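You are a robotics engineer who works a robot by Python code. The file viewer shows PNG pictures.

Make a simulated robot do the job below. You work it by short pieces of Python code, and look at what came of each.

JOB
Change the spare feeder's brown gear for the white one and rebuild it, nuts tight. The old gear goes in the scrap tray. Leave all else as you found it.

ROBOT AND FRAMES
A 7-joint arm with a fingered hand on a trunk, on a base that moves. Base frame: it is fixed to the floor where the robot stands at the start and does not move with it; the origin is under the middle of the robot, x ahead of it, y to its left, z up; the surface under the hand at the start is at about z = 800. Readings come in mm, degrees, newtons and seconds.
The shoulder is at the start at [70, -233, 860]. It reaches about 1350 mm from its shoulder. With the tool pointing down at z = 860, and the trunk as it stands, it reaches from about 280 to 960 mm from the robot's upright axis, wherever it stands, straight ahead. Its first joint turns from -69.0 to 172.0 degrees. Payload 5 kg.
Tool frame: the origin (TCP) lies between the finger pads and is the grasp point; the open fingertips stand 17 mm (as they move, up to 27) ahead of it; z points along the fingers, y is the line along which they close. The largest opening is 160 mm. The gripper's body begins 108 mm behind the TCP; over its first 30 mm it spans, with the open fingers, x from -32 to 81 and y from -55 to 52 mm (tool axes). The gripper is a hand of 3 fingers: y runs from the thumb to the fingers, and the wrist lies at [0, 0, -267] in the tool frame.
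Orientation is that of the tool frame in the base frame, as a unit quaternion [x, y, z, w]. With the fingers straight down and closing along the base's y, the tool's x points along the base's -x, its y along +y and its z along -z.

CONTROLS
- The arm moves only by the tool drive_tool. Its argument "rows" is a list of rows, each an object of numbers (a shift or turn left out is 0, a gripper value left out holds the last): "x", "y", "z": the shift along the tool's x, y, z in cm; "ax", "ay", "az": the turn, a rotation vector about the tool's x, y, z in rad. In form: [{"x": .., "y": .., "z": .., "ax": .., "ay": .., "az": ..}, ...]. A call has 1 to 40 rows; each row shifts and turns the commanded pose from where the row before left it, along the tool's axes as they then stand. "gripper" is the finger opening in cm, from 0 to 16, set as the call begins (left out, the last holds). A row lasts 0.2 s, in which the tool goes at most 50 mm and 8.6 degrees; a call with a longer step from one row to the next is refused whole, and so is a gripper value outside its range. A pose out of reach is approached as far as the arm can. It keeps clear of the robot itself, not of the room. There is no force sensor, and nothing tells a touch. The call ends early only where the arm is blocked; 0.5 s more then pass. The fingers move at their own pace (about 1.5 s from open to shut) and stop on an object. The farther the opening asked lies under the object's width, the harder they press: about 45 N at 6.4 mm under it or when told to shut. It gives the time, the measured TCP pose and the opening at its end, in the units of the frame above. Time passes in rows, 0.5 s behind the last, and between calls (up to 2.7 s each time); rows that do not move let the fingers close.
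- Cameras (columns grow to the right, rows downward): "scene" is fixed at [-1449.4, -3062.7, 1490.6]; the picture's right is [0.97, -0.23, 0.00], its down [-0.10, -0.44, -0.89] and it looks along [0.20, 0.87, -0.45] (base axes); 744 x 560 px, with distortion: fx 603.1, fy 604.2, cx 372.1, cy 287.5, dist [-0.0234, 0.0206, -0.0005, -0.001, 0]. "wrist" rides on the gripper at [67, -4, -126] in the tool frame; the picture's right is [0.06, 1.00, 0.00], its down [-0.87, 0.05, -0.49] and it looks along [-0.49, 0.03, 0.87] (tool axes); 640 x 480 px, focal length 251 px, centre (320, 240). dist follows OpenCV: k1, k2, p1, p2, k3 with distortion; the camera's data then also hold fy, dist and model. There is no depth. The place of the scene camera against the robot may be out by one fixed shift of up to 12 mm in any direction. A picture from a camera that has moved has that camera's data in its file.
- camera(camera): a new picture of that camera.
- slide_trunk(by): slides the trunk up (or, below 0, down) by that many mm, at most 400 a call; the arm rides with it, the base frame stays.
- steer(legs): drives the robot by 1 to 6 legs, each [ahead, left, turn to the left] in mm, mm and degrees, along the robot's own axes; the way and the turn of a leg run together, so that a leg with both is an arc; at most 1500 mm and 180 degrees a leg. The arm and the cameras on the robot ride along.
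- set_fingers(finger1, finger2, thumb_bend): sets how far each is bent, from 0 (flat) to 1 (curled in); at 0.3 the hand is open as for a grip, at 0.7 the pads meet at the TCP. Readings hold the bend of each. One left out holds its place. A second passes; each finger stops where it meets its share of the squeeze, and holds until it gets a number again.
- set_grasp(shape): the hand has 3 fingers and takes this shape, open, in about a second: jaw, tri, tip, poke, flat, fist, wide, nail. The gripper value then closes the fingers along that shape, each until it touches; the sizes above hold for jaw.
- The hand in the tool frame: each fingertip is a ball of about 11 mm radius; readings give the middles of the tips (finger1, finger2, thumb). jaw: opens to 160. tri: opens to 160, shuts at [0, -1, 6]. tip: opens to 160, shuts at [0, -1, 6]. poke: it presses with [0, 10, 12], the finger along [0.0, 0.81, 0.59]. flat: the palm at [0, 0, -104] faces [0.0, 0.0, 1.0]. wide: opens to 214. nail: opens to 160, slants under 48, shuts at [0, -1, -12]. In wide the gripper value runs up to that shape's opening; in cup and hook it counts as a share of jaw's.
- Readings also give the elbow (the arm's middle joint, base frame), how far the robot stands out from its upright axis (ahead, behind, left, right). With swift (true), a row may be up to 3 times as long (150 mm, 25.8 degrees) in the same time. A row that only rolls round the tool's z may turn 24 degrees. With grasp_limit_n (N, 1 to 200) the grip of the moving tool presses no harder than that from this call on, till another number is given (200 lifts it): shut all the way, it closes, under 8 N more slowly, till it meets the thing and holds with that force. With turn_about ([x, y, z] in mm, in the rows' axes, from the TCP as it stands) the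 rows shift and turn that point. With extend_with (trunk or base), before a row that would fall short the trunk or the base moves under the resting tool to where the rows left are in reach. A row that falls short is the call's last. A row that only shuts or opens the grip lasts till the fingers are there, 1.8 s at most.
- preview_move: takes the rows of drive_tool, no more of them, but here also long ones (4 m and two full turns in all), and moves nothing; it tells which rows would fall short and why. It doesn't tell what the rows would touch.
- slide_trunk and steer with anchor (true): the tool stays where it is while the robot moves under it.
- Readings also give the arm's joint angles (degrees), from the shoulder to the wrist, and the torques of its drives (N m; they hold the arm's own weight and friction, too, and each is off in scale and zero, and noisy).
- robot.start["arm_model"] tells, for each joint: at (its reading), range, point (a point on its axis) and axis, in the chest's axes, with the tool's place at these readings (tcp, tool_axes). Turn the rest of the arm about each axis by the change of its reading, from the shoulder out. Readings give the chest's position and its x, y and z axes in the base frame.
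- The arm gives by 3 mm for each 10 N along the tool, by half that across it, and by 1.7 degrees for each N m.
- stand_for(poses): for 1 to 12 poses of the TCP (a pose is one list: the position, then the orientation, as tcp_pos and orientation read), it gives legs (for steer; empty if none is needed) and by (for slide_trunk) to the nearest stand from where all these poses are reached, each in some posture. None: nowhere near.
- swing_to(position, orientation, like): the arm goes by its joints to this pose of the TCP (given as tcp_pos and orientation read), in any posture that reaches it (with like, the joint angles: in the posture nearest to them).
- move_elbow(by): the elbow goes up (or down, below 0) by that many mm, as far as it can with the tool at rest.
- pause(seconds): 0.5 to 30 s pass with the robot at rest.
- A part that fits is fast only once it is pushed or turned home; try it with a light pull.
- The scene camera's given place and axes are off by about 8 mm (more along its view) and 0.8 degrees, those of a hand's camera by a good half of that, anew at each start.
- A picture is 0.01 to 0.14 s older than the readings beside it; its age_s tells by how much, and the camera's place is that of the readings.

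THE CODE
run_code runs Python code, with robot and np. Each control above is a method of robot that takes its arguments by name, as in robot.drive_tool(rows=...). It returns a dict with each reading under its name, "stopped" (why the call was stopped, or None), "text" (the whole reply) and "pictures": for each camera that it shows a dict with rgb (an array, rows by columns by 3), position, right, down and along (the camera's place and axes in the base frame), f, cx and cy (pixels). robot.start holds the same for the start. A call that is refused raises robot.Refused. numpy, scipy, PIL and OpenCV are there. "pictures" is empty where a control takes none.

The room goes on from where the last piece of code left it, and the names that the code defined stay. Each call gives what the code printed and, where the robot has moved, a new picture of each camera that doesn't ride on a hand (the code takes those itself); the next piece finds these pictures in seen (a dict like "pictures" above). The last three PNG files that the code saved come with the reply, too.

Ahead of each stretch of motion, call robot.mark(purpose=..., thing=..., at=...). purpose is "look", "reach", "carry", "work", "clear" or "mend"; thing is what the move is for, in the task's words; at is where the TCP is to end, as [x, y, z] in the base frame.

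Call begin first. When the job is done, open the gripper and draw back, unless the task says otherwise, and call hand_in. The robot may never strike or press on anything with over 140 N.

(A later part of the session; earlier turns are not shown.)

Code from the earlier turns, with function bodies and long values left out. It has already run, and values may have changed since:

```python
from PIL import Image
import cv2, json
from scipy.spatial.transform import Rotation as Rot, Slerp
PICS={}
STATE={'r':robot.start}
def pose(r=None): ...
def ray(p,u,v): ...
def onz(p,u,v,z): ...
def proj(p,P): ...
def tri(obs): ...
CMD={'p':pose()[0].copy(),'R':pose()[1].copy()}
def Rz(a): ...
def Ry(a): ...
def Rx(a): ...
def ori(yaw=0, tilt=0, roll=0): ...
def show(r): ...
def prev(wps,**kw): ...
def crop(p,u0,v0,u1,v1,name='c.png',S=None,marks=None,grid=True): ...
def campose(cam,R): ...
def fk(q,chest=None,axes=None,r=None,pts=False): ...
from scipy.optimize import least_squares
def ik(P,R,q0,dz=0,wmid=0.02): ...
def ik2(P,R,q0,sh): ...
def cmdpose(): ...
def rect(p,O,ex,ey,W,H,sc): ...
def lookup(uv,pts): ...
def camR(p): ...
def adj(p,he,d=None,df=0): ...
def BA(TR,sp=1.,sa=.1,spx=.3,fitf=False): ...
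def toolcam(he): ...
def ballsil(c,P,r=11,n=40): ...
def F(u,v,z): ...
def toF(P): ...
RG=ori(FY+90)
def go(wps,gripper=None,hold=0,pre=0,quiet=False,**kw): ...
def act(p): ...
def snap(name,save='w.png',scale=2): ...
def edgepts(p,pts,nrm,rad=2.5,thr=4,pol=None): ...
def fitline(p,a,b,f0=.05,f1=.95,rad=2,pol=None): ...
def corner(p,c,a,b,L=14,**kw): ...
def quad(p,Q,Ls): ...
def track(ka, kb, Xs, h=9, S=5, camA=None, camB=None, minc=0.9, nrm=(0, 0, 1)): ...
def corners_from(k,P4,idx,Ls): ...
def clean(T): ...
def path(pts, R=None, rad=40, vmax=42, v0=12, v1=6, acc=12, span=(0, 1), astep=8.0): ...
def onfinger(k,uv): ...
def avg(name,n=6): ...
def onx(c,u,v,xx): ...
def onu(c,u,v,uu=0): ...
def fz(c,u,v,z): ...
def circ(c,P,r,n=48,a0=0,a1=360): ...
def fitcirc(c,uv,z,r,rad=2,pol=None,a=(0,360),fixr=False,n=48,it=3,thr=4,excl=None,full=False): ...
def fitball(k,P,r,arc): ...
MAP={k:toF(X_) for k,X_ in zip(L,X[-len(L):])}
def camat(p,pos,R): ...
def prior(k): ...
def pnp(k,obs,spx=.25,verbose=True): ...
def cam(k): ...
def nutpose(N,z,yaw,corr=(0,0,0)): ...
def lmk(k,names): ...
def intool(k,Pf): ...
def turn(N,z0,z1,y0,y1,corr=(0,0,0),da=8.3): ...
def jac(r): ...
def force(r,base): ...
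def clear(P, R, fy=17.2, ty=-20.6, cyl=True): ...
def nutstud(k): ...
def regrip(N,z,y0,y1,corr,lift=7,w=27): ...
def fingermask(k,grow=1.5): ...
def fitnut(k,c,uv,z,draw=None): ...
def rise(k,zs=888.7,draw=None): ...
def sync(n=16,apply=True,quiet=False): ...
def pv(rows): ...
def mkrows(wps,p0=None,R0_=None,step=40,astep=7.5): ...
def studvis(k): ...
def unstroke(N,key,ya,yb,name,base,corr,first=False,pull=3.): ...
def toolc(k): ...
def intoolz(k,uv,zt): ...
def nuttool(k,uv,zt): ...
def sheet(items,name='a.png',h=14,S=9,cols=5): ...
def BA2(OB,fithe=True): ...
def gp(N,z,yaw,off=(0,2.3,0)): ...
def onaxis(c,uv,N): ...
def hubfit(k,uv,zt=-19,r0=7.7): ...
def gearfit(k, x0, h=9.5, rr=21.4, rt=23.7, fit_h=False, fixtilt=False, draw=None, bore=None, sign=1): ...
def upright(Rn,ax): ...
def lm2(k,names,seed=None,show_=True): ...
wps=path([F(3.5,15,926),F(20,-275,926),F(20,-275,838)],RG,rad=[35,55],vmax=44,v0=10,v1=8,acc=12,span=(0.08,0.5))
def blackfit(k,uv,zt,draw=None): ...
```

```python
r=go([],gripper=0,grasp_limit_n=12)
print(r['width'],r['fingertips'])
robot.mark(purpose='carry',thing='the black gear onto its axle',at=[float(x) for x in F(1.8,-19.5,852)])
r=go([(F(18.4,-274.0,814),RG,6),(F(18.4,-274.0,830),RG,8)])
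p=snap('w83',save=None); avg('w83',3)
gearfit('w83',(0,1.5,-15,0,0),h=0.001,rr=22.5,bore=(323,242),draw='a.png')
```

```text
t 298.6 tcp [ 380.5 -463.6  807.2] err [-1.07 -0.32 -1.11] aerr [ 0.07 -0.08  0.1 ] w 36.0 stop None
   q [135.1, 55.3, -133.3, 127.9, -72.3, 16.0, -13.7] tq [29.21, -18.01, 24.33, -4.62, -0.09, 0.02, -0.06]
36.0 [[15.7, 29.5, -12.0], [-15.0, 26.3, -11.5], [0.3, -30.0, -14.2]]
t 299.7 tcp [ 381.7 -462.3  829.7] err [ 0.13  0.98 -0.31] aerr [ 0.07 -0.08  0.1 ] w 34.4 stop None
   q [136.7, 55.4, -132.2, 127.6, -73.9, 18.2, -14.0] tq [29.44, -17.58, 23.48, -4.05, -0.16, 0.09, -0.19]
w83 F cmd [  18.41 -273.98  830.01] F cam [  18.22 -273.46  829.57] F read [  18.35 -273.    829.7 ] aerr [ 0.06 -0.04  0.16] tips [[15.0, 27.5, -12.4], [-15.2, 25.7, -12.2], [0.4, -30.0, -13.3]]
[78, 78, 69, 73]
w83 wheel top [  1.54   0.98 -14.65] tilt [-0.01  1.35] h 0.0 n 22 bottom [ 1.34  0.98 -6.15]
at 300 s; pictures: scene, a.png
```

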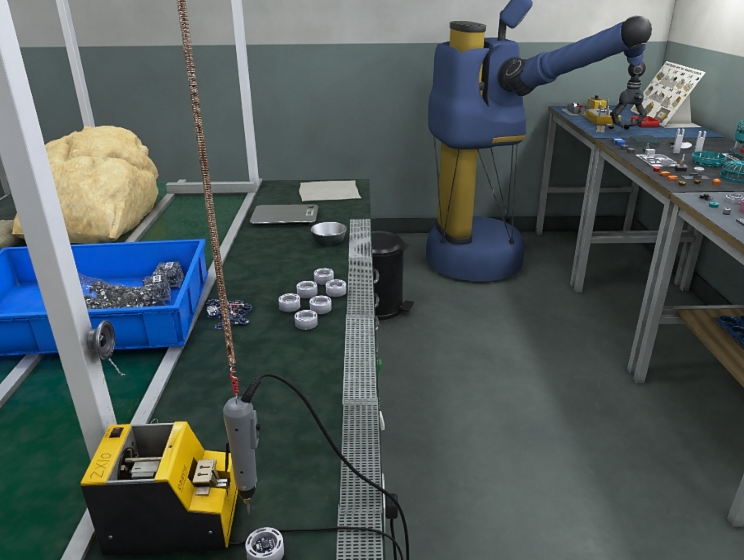

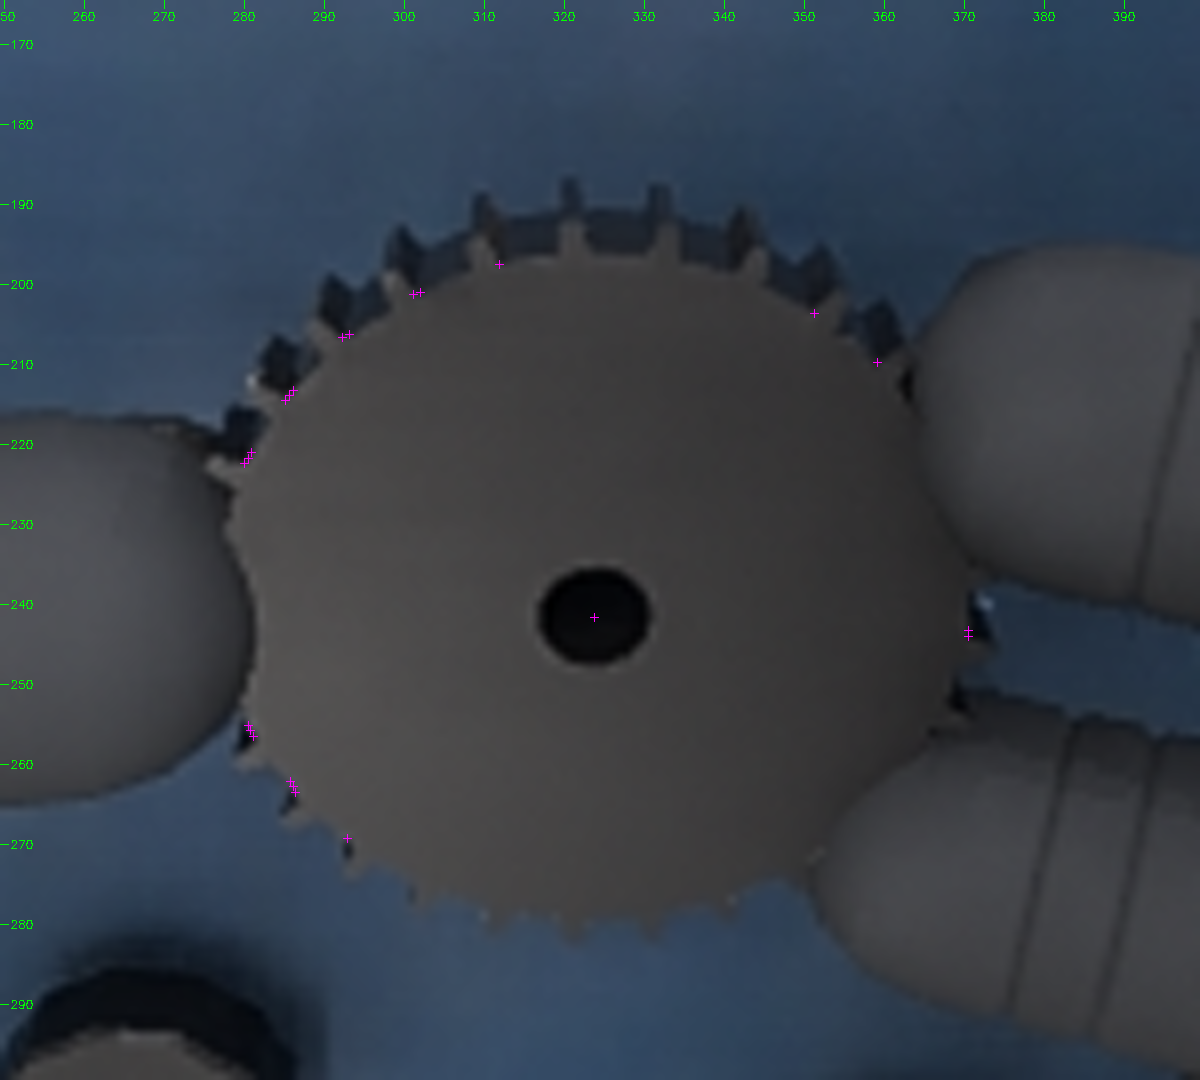

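```python
wps=path([F(18.4,-274,928),F(2.2,-18.4,928),F(2.2,-18.4,893)],RG,rad=[55,28],vmax=36,v0=10,v1=5,acc=9)
print([toF(w[0]).round(0).tolist() for w in wps])
r=go(wps,hold=1)
p=snap('w84'); avg('w84',3)
L=lm2('w84',['studR','studL','pinFL','pinNL','pinFR','pinNR'])
gearfit('w84',(0,1.5,-15,0,0),h=0.001,rr=22.5,bore=(323,242),draw='a.png')
```

```text
[[18.0, -274.0, 839.0], [18.0, -274.0, 857.0], [18.0, -273.0, 883.0], [18.0, -261.0, 914.0], [16.0, -231.0, 927.0], [14.0, -197.0, 928.0], [11.0, -164.0, 928.0], [9.0, -130.0, 928.0], [7.0, -97.0, 928.0], [5.0, -63.0, 928.0], [3.0, -33.0, 926.0], [2.0, -20.0, 911.0], [2.0, -18.0, 898.0], [2.0, -18.0, 893.0]]
t 303.1 tcp [ 416.5 -209.   893.1] err [0.74 0.46 0.08] aerr [ 0.07 -0.08  0.1 ] w 34.2 stop None
   q [131.8, 30.2, -118.0, 122.3, -66.8, 27.0, 9.5] tq [36.78, -7.55, 22.06, -8.01, -0.15, 0.18, -0.16]
w84 F cmd [  2.21 -18.39 893.02] F cam [  1.8  -18.77 893.2 ] F read [  2.84 -17.79 893.1 ] aerr [-0.   -0.02  0.21] tips [[15.0, 27.5, -12.4], [-15.2, 25.7, -12.2], [0.4, -30.0, -13.3]]
[80, 76, 79, 75]
   studR [331.89 146.44] [330.46 146.31] 1.96
   studL [316.3  321.85] [315.41 321.59] 2.03
   pinFL [241.44 355.3 ] [240.92 353.47] 3.08
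   pinNL [385.21 362.49] [383.78 360.27] 3.0
   pinFR [209.69 110.24] [208.85 110.56] 1.79
   pinNR [466.85 101.01] [462.95 100.08] 2.44
Traceback (most recent call last):
  File "code112", line 7, in <module>
    gearfit('w84',(0,1.5,-15,0,0),h=0.001,rr=22.5,bore=(323,242),draw='a.png')
    ~~~~~~~^^^^^^^^^^^^^^^^^^^^^^^^^^^^^^^^^^^^^^^^^^^^^^^^^^^^^^^^^^^^^^^^^^^
  File "code97", line 24, in gearfit
    s_=least_squares(f,np.r_[x[:5],h],loss='soft_l1');x=s_.x
  File "code97", line 21, in f
    o,R=frame(y);nn=R[:,2];t=((o-c['position'])@nn)/(D@nn);W=c['position']+t[:,None]*D-o
                                                     ~^~~
ValueError: matmul: Input operand 1 has a mismatch in its core dimension 0, with gufunc signature (n?,k),(k,m?)->(n?,m?) (size 3 is different from 0)
at 303 s; pictures: scene, w.png, b.png
```

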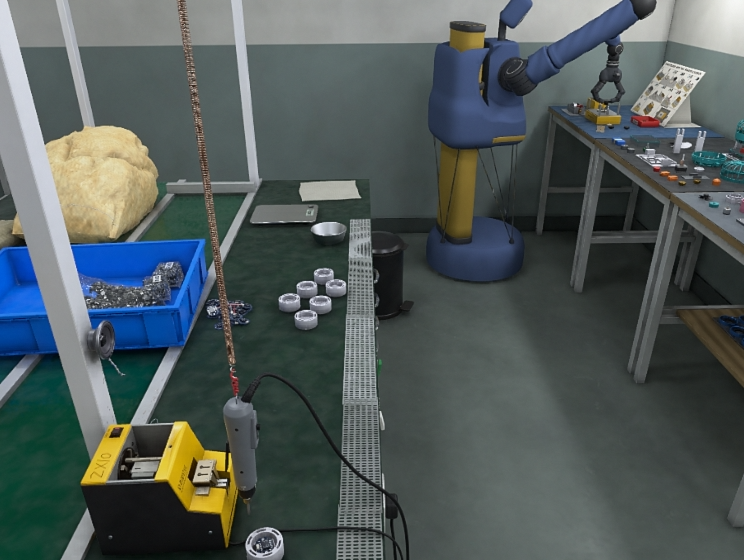

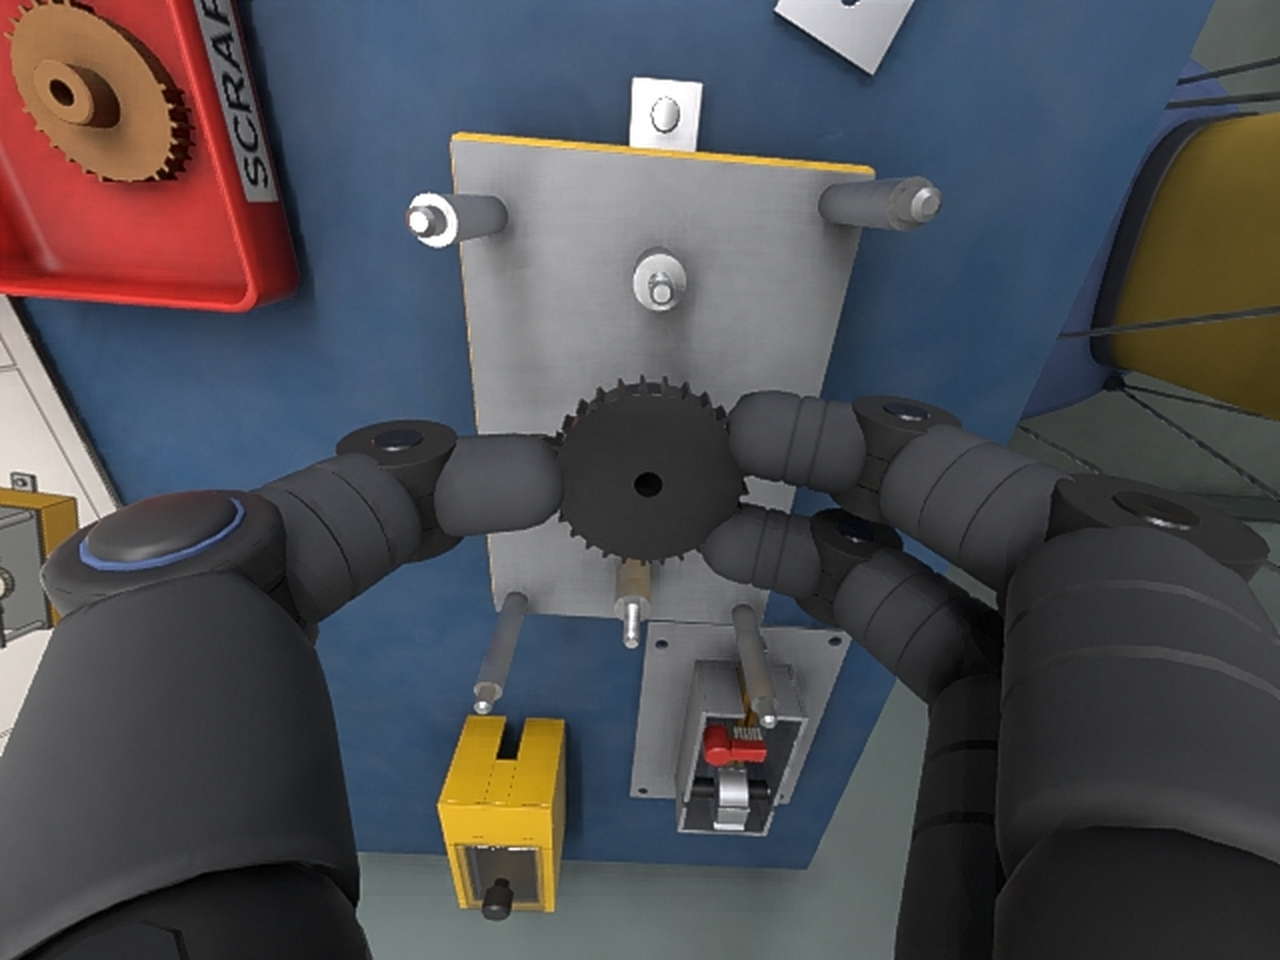

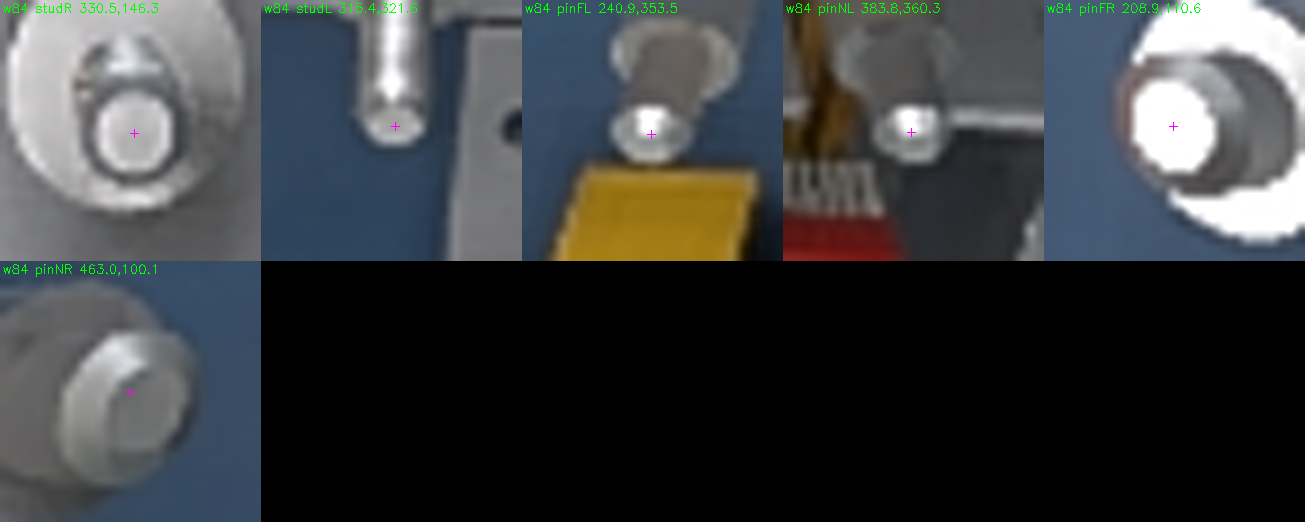

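```python
L['pinNR']=np.array([464.9,101.9]);L['pinFL']=np.array([240.8,354.8]);L['pinNL']=np.array([383.9,361.8])
pnp('w84',[(MAP[n],q) for n,q in L.items()])
for k in ('w82','w83','w84'): print(k,blackfit(k,(323.5,242),-15))
print(intool('w84',MAP['axK']))
a=cv2.resize(PICS['w83']['rgb'][175:295,265:385],None,fx=5,fy=5,interpolation=cv2.INTER_CUBIC);b=cv2.resize(PICS['w84']['rgb'][175:295,265:385],None,fx=5,fy=5,interpolation=cv2.INTER_CUBIC)
Image.fromarray((np.hstack([a,b]).astype(float)*1.8).clip(0,255).astype(np.uint8)).save('a.png')
```

```text
w84 pnp F [  1.75 -18.48 893.61] true-cmd [-0.45 -0.1   0.58] ang [ 0.09 -0.02  0.21] d [-0.6  -0.09  0.46  0.05  0.02  0.06] res px 0.36
w82 (array([322.8 , 242.08]), np.float64(3.301673383434004), array([  1.45,   0.49, -15.  ]))
w83 (array([323.82, 241.67]), np.float64(3.3168341300713555), array([  1.71,   0.96, -15.  ]))
w84 (array([323.67, 241.98]), np.float64(3.346085592504652), array([  1.54,   0.9 , -15.  ]))
[ 1.    1.28 18.21]
at 303 s; pictures: a.png
```

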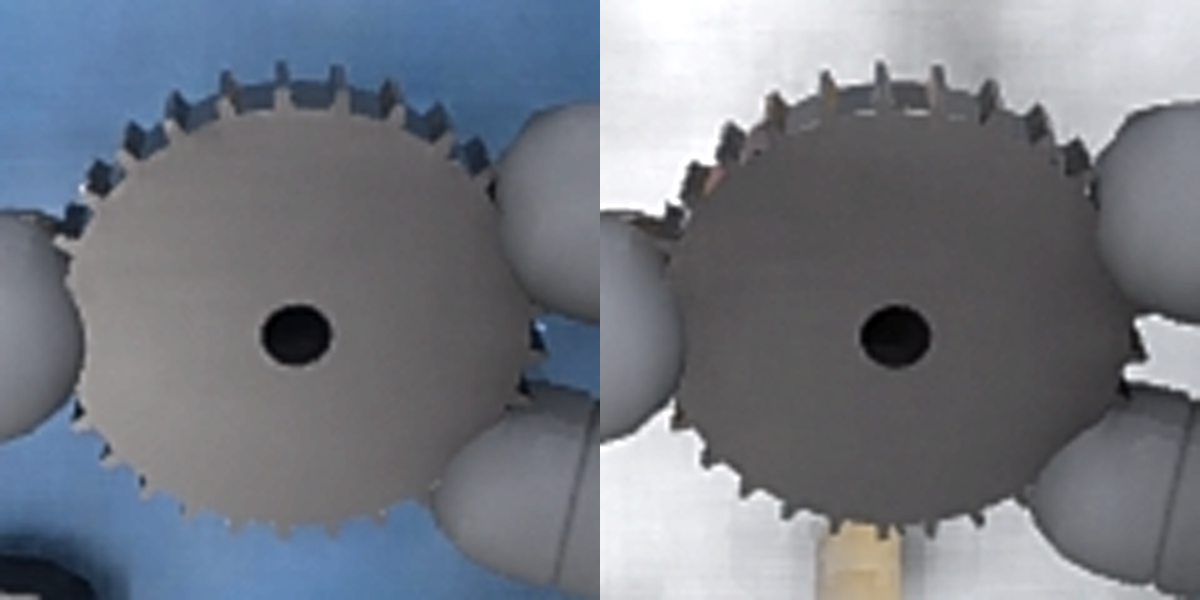

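```python
u,v=1.9,-18.15
B0=np.array(STATE['r']['joint torques'])
r=go([(F(u,v,885),RG,4),(F(u,v,877),RG,2.7),(F(u,v,862),RG,5)])
print(force(r,B0))
p=snap('w85'); 
crop('w85',230,140,420,320,'a.png',S=6)
print(blackfit('w85',(323.5,242),-15))
```

```text
t 305.3 tcp [ 416.3 -209.9  861.4] err [ 0.79 -0.69 -0.62] aerr [ 0.07 -0.08  0.1 ] w 34.3 stop None
   q [129.1, 30.1, -118.6, 123.0, -65.9, 23.8, 10.2] tq [36.6, -6.91, 22.99, -7.0, -0.3, -0.38, -0.11]
[ 1.83 -0.06 -0.1 ]
w85 F cmd [  1.91 -18.19 862.02] F cam [  1.01 -17.92 862.59] F read [  2.82 -18.71 861.4 ] aerr [-0.02 -0.07  0.32] tips [[15.0, 27.5, -12.4], [-15.2, 25.7, -12.2], [0.4, -30.0, -13.3]]
(array([324.11, 242.11]), np.float64(3.4140551537369705), array([  1.48,   1.11, -15.  ]))
at 305 s; pictures: scene, w.png, a.png
```

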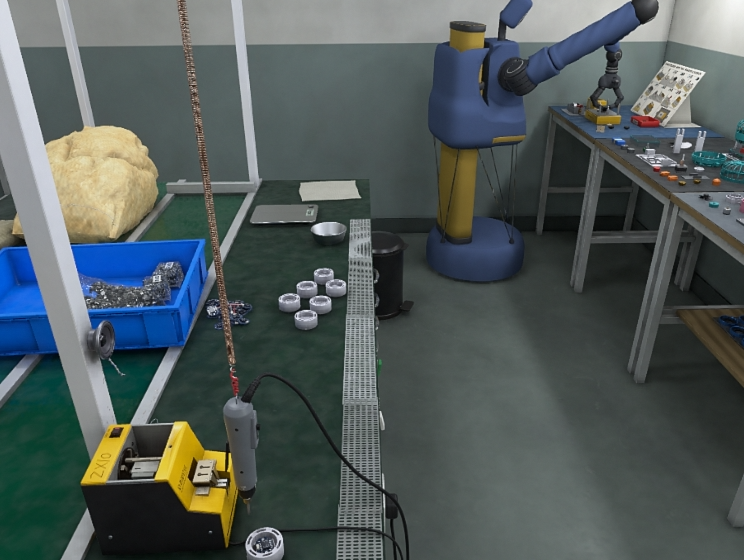

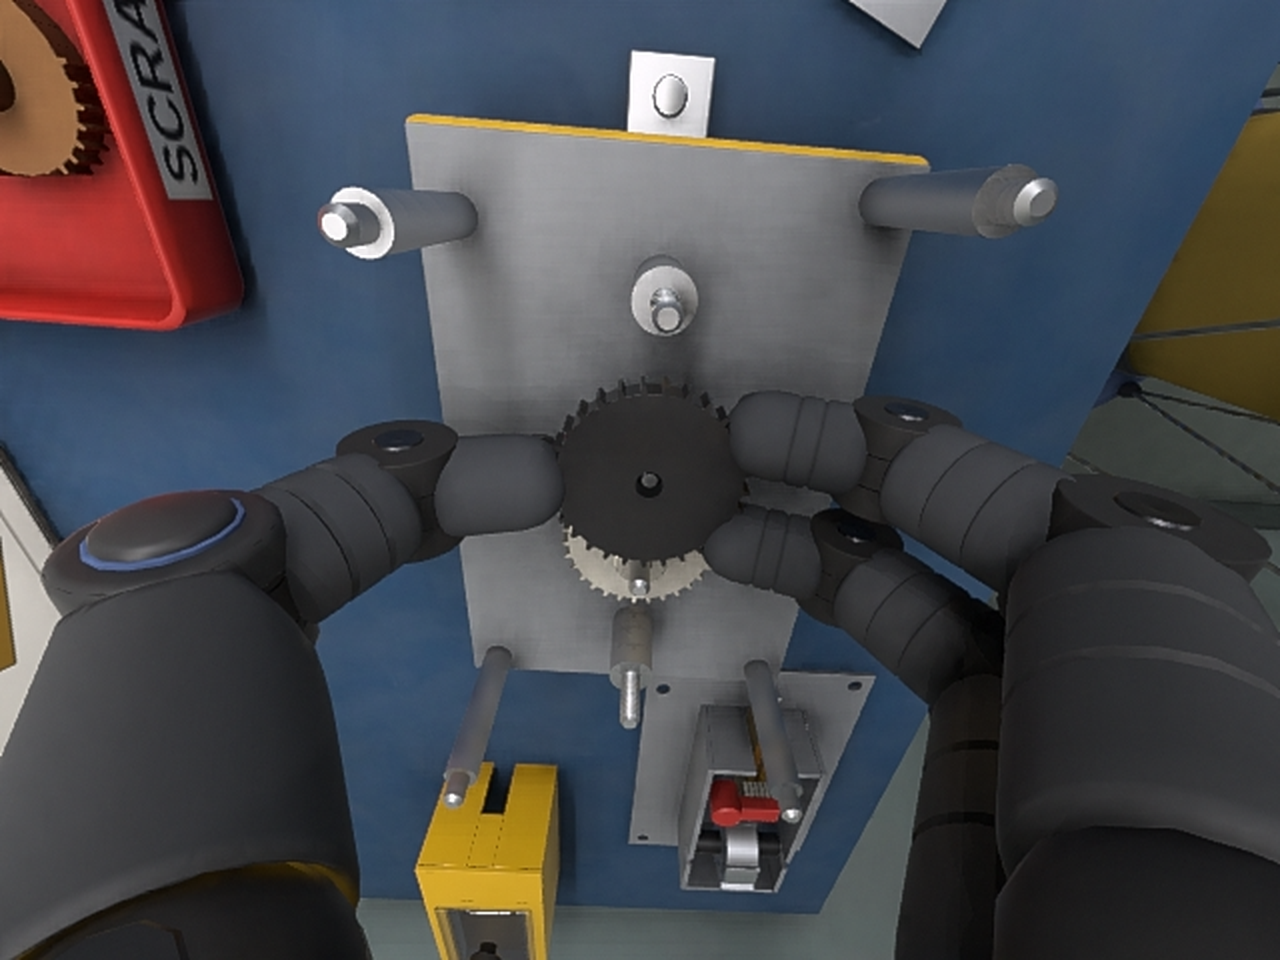

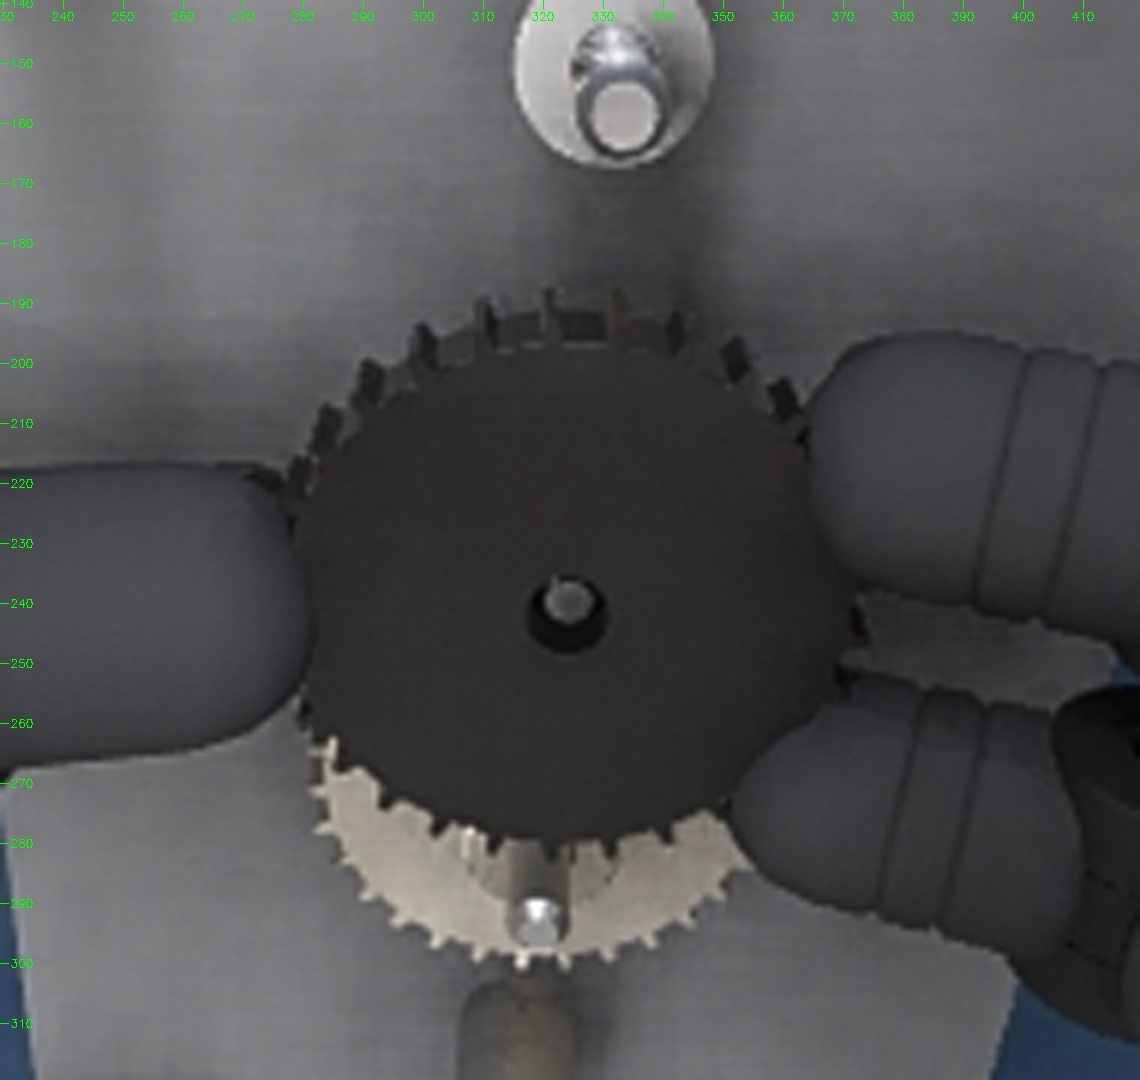

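```python
r=go([(F(u,v,854),RG,2)])
print(force(r,B0))
p=snap('w86',save=None); 
crop('w86',230,140,420,320,'a.png',S=6)
crop('w56',230,140,420,320,'b.png',S=6)
```

```text
t 306.8 tcp [ 415.5 -209.   854.3] err [-0.01  0.21  0.28] aerr [ 0.07 -0.08  0.1 ] w 34.3 stop None
   q [128.7, 29.8, -119.2, 123.3, -65.2, 23.0, 10.6] tq [36.8, -6.94, 21.39, -6.51, -0.3, 0.72, -0.04]
[-1.9  -0.92 -0.05]
w86 F cmd [  1.91 -18.19 854.02] F cam [ -0.03 -16.7  854.27] F read [  1.86 -17.98 854.3 ] aerr [0.08 0.12 0.28] tips [[15.0, 27.5, -12.4], [-15.2, 25.7, -12.2], [0.4, -30.0, -13.3]]
at 307 s; pictures: scene, a.png, b.png
```

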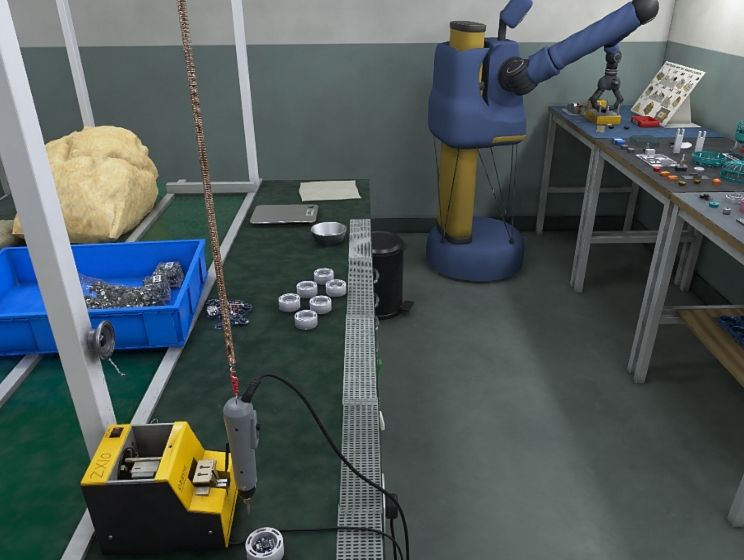

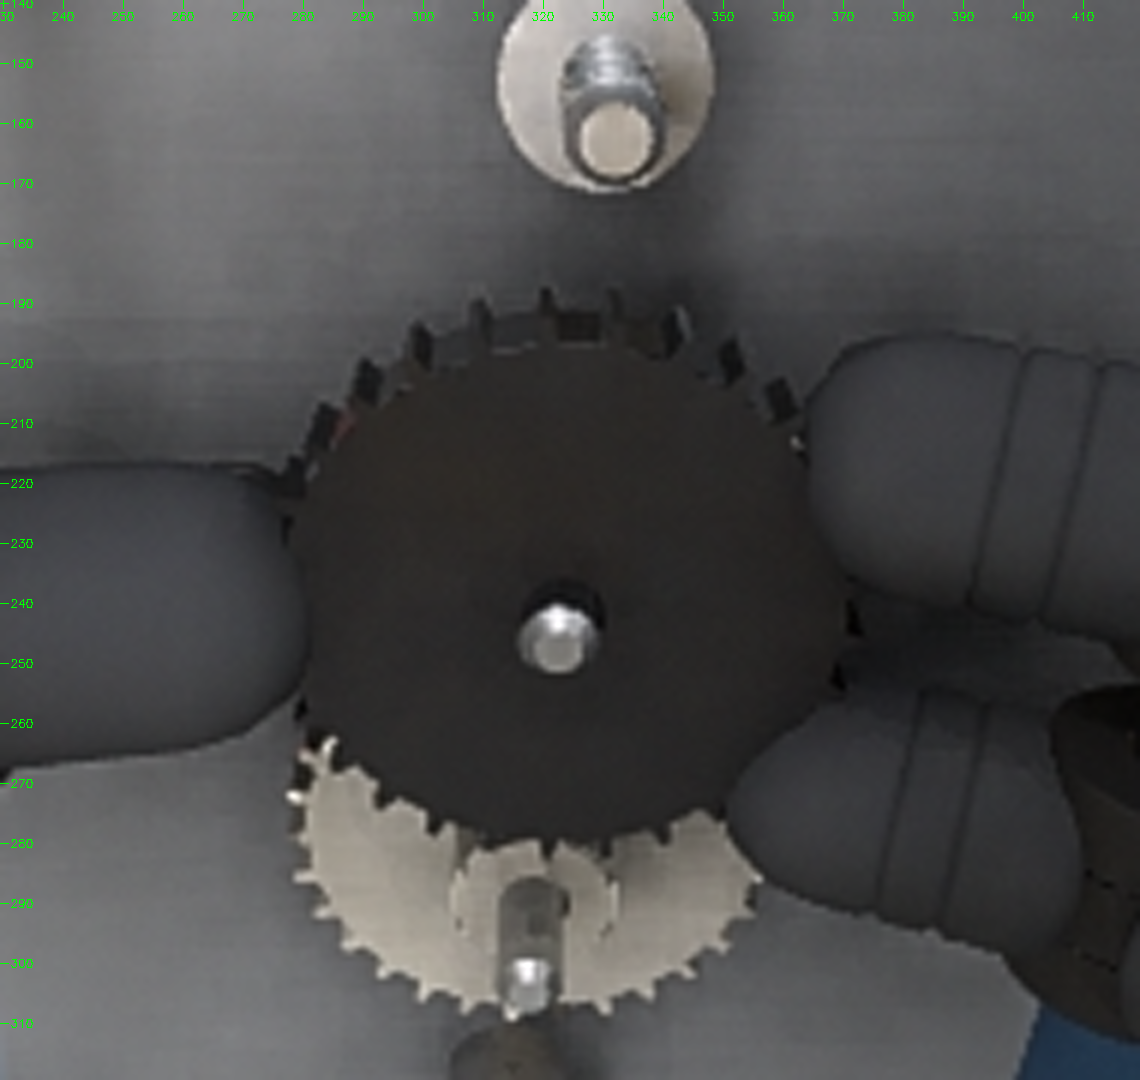

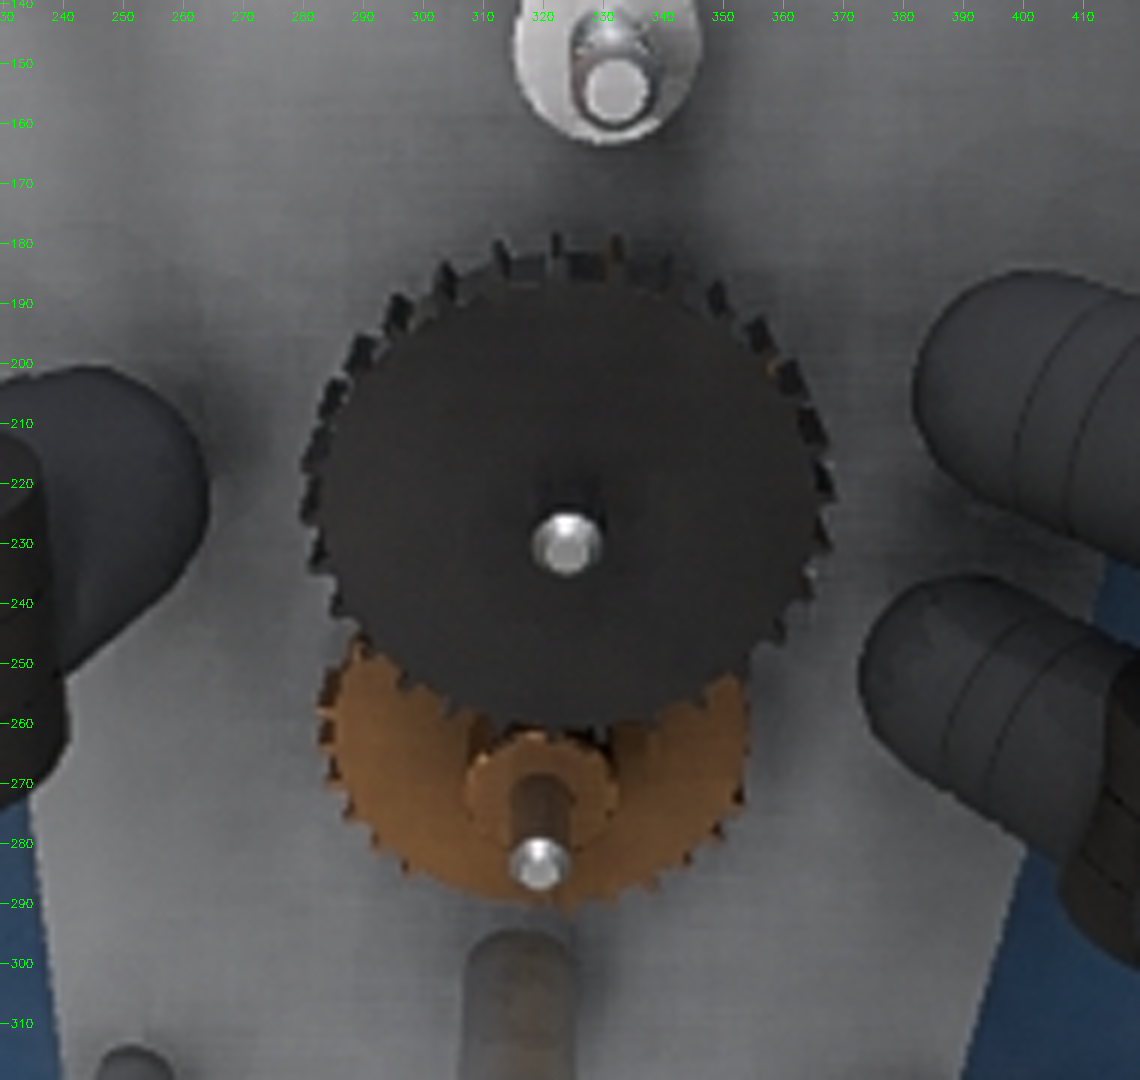

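```python
robot.mark(purpose='clear',thing='the black gear',at=[float(x) for x in F(u+.5,v,880)])
r=go([(F(u+.3,v,853.6),RG)],gripper=48,hold=1)
p=snap('w87',save=None); avg('w87',3)
crop('w87',230,140,420,320,'a.png',S=6)
for k,zt in (('w56',2.5),('w87',-13)):
    c=toolc(k);g=cv2.cvtColor(PICS[k]['rgb'],cv2.COLOR_RGB2GRAY)
    L=lm2(k,['studR','studL','axK','axB','pinFR'],show_=False); pnp(k,[(MAP[n],q) for n,q in L.items()])
```

```text
t 307.9 tcp [ 415.8 -208.9  854. ] err [-0.    0.37  0.38] aerr [ 0.07 -0.08  0.1 ] w 48.4 stop None
   q [128.7, 29.8, -119.2, 123.2, -65.2, 22.9, 10.6] tq [37.9, -6.32, 22.86, -6.76, -0.06, -0.03, -0.13]
w87 F cmd [  2.21 -18.19 853.62] F cam [  0.21 -16.51 854.  ] F read [  2.13 -17.83 854.  ] aerr [0.1  0.09 0.27] tips [[15.7, 34.0, -11.3], [-15.4, 34.0, -12.5], [0.0, -35.9, -12.9]]
[75, 72, 78, 66]
   studR [331.75 155.59] [332.2  154.66] 1.98
   studL [314.6 349.4] [315.06 348.93] 1.94
   axK [323.71 232.21] [324.03 230.02] 2.72
   axB [319.33 285.99] [319.45 285.17] 1.81
   pinFR [179.82 113.06] [180.95 112.6 ] 1.73
w56 pnp F [  1.68 -18.   871.52] true-cmd [-1.11  1.28  3.06] ang [ 0.05 -0.02  0.01] d [ 0.2   0.17  0.51 -0.03  0.03 -0.05] res px 1.38
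   studR [333.28 162.59] [333.12 162.91] 1.98
   studL [313.15 374.7 ] [313.   375.36] 2.0
   axK [323.5  247.61] [323.02 246.48] 2.87
   axB [318.48 305.75] [318.01 305.79] 1.89
   pinFR [145.64 111.48] [146.25 112.62] 1.72
w87 pnp F [  1.06 -17.46 854.25] true-cmd [-1.15  0.73  0.63] ang [-0.01  0.05  0.18] d [-0.17 -0.26  0.25 -0.08  0.05 -0.01] res px 1.3
at 308 s; pictures: scene, a.png
```

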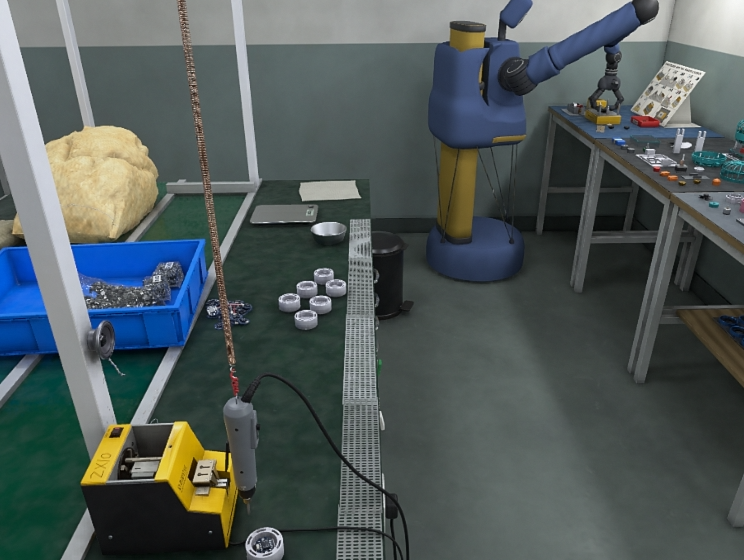

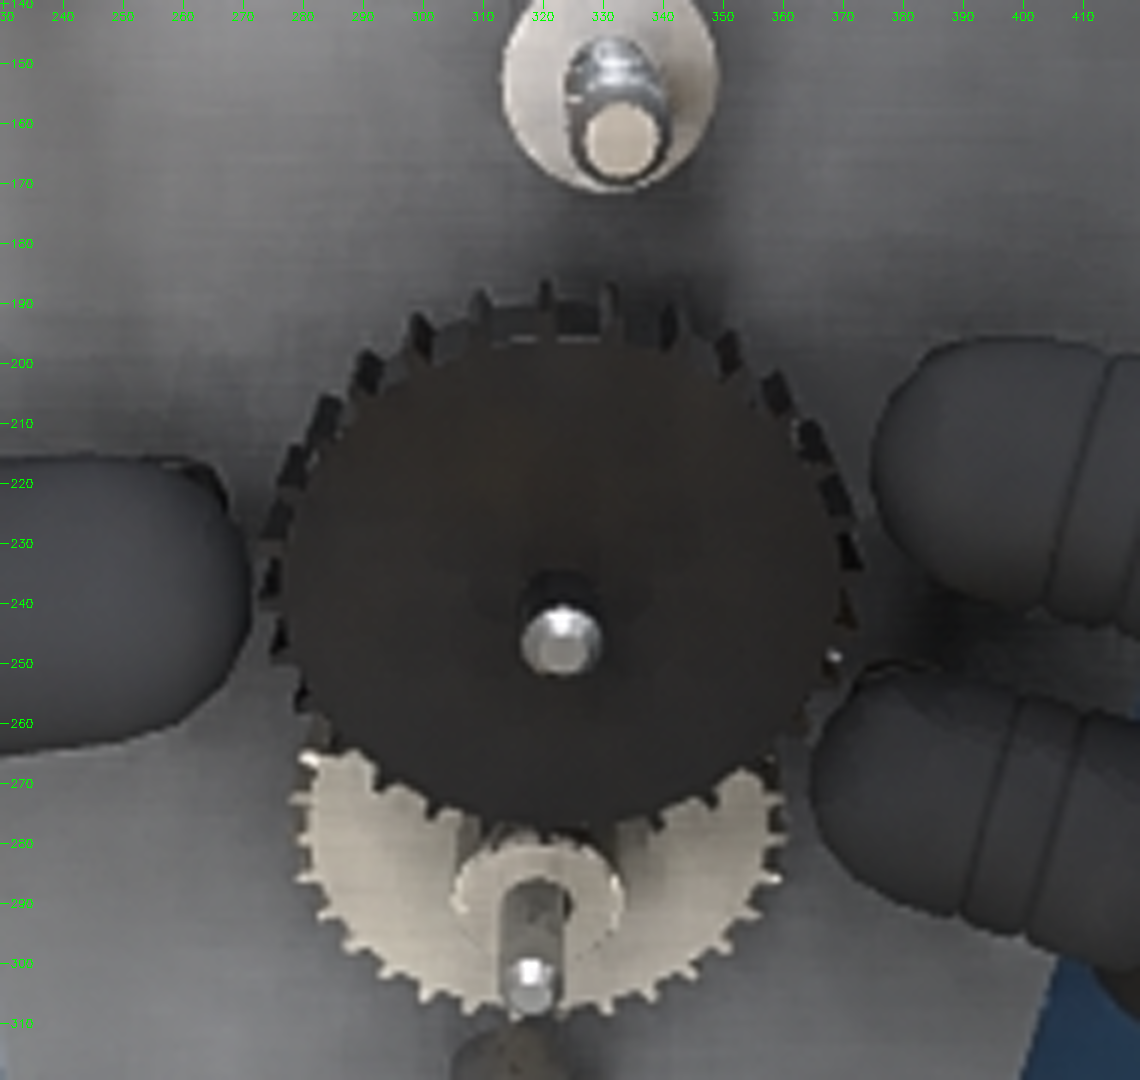

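```python
RB=ori(57.3)
robot.mark(purpose='reach',thing='the bridge plate',at=[float(x) for x in F(-75.3,-193.4,800)])
wps=path([F(u+.3,v,926),F(-75.3,-193.4,926),F(-75.3,-193.4,835)],RB,rad=[28,45],vmax=42,v0=8,v1=8,acc=12,span=(0.25,0.8))
print([toF(w[0]).round(0).tolist() for w in wps])
r=go(wps)
p=snap('w88'); avg('w88',3)
```

```text
[[2.0, -18.0, 862.0], [2.0, -18.0, 881.0], [1.0, -21.0, 913.0], [-14.0, -54.0, 926.0], [-31.0, -92.0, 926.0], [-47.0, -130.0, 926.0], [-64.0, -168.0, 924.0], [-75.0, -192.0, 894.0], [-75.0, -193.0, 863.0], [-75.0, -193.0, 843.0], [-75.0, -193.0, 835.0]]
t 310.5 tcp [ 304.8 -364.7  834.7] err [-0.64  1.14 -0.31] aerr [0.1  0.06 0.09] w 48.4 stop None
   q [134.5, 50.1, -123.9, 139.7, -71.0, 19.0, 26.6] tq [28.96, -14.29, 21.43, -5.43, -0.11, 0.01, -0.06]
w88 F cmd [ -75.33 -193.35  835.01] F cam [ -77.58 -193.12  834.53] F read [ -76.19 -192.36  834.7 ] aerr [-0.01  0.11  0.13] tips [[15.7, 34.0, -11.3], [-15.4, 34.0, -12.5], [0.0, -35.9, -12.9]]
[79, 77, 74, 75]
at 311 s; pictures: scene, w.png
```

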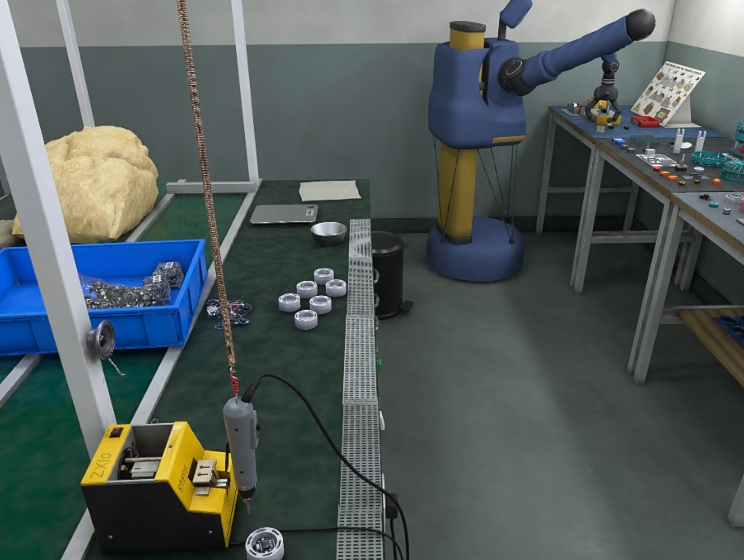

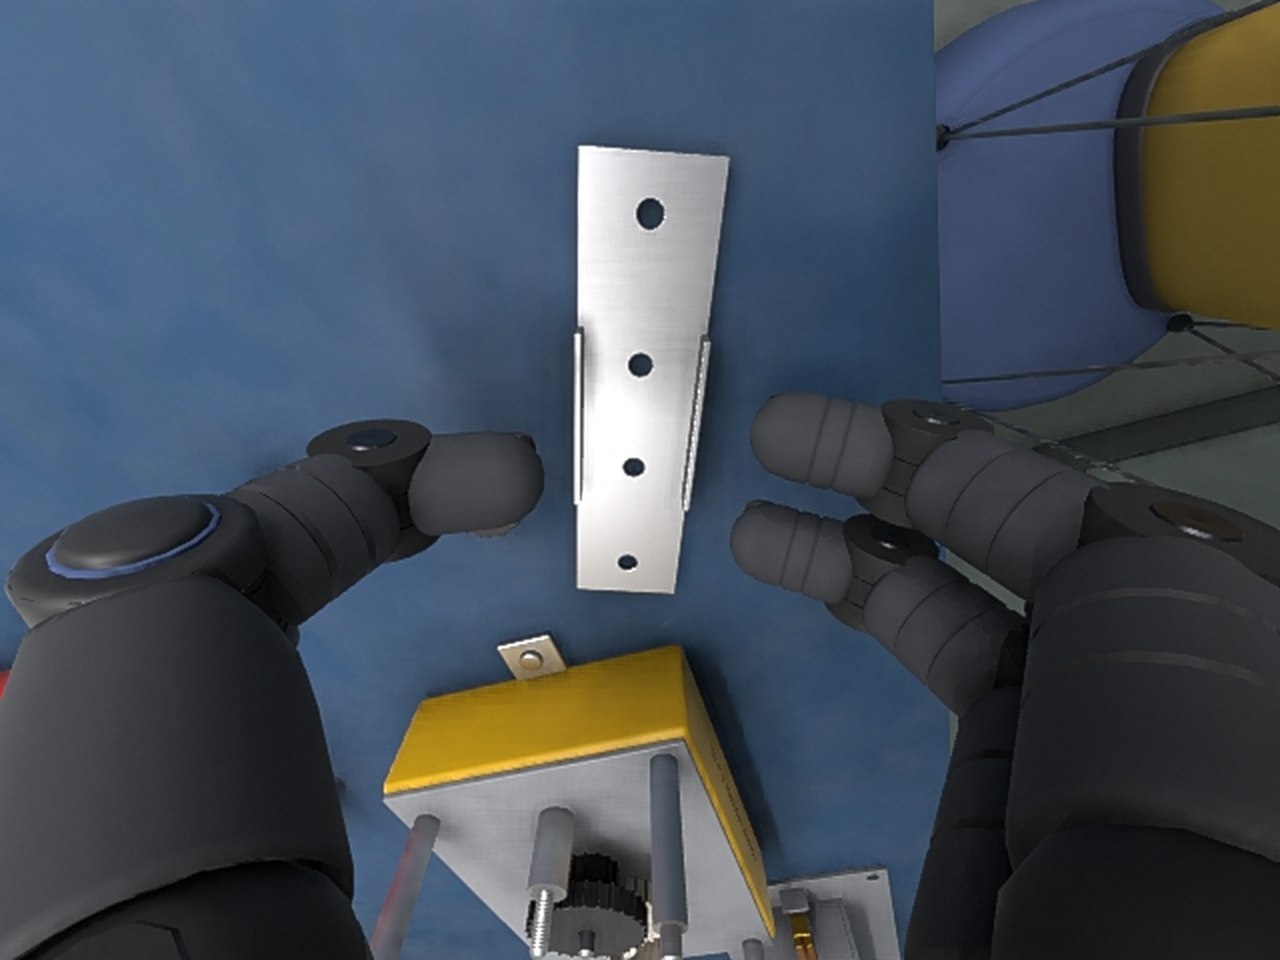

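```python
HX=np.array([58.15,17.5,-17.5,-58.15])
def bridgefit(k,x0,seeds=None,corners=None,use=(0,1,2,3),draw=None,W=19.,Lh=72.):
    # pose of the plate's top face: tool frame, from the four holes (+ corners)
    c=toolc(k);fl=np.array([1,-1,-1.])
    def model(x,P):
        R=Rot.from_euler('xyz',x[3:6],degrees=True).as_matrix();return (x[:3]+P@R.T)*fl
    x=np.array(x0,float);H=np.c_[HX,0*HX,0*HX];obs=[];P=[]
    for i in use:
        Q=model(x,H[i:i+1])[0];uv=proj(c,Q)[0] if seeds is None else np.array(seeds[i],float)
        q,r_=fitcirc(c,uv,Q[2],3.6,rad=2.,pol=(1,1,1));obs.append(q);P.append(H[i])
    C=np.array([[Lh,-W,0],[Lh,W,0],[-Lh,W,0],[-Lh,-W,0]])
    if corners is not None:
        for i,q in enumerate(corners):
            if q is not None: obs.append(np.array(q,float));P.append(C[i])
    P=np.array(P);obs=np.array(obs)
    s_=least_squares(lambda y:np.r_[((proj(c,model(y,P))-obs)/.2).ravel(),y[3]/(10 if corners is not None else 1)],x,loss='soft_l1');x=s_.x
    print(k,'bridge',x.round(2),'res',np.abs(s_.fun*.2).max().round(2))
    if draw: crop(c,250,40,400,340,draw,S=4,marks=np.vstack([obs,proj(c,model(x,C))]))
    R=Rot.from_euler('xyz',x[3:6],degrees=True).as_matrix()
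    return x,x[:3]+H@R.T,obs
x88,H88,o88=bridgefit('w88',(0,0,30,0,0,0),seeds=[(325,106.5),(320,182),(316.5,233),(313.5,281)],draw='a.png')
c=toolc('w88')
for q in [(289.5,72.3),(364.5,78.2),(337.3,296.3),(288.5,294)]: print(intoolz('w88',q,x88[2]))
for q in [(288.3,166.5),(288.3,251.5),(353.8,170.5),(343.3,254.5)]: print('flange',intoolz('w88',q,x88[2]-9))
```

```text
w88 bridge [-0.72 -2.18 30.98  0.   -0.11  0.02] res 0.05
[ 71.36 -20.74  30.98]
[71.25 16.91 30.98]
[-73.03  17.36  30.98]
[-73.27 -20.82  30.98]
flange [ 27.11 -20.21  21.98]
flange [-28.43 -20.07  21.98]
flange [27.27 16.22 21.98]
flange [-28.35  16.46  21.98]
at 311 s; pictures: a.png
```

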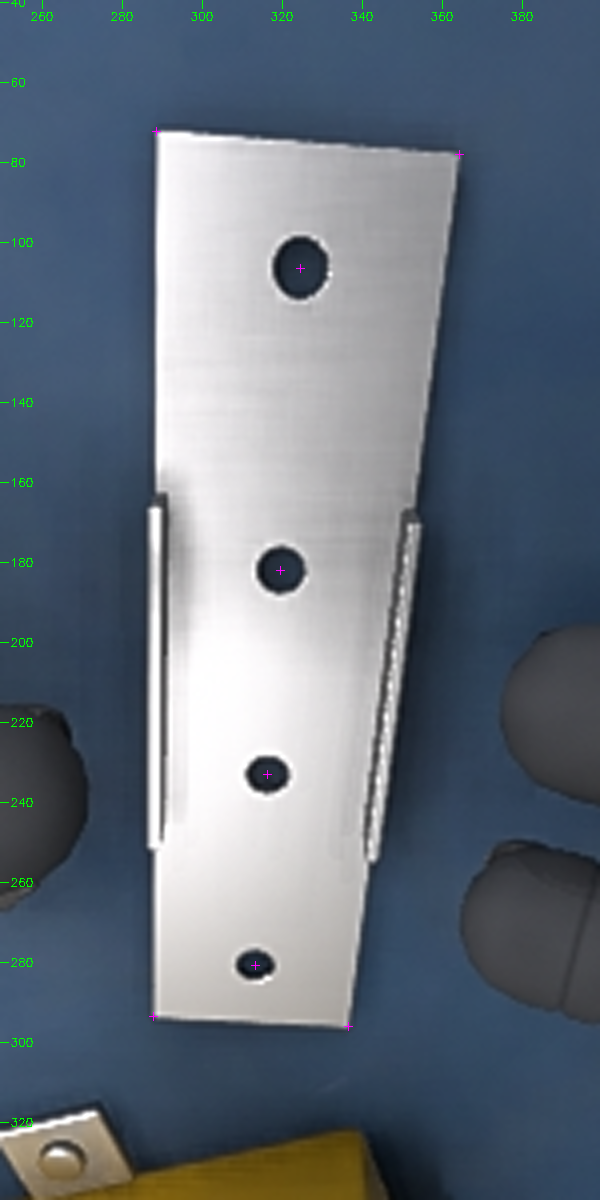

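```python
P=CMD['p']+RB@np.array([-0.6,-1.6,0]);ub,vb,_=toF(P);print(ub,vb)
B0=np.array(STATE['r']['joint torques'])
r=go([(F(ub,vb,818),RB,17),(F(ub,vb,807),RB,11),(F(ub,vb,802),RB,5),(F(ub,vb,799.3),RB,3)])
print(force(r,B0))
p=snap('w89',save=None)
x89,H89,o89=bridgefit('w89',(0,-.5,-4,0,0,0),draw='a.png')
```

```text
-73.62331559486907 -193.37745498622962
t 311.8 tcp [ 306.8 -365.1  798.7] err [-0.31  1.1  -0.61] aerr [0.1  0.06 0.09] w 48.4 stop None
   q [131.1, 49.7, -125.6, 139.7, -69.3, 14.4, 26.6] tq [29.21, -13.49, 21.05, -3.43, -0.11, -0.06, -0.2]
[ 0.01 -0.04 -1.35]
w89 F cmd [ -73.62 -193.38  799.31] F cam [ -74.9  -193.12  799.84] F read [ -74.15 -192.36  798.7 ] aerr [0.06 0.03 0.17] tips [[14.9, 34.6, -11.6], [-15.4, 34.0, -12.5], [0.0, -35.9, -12.9]]
w89 bridge [ 0.97  0.23 -4.    0.   -0.15  0.07] res 0.03
at 312 s; pictures: scene, a.png
```

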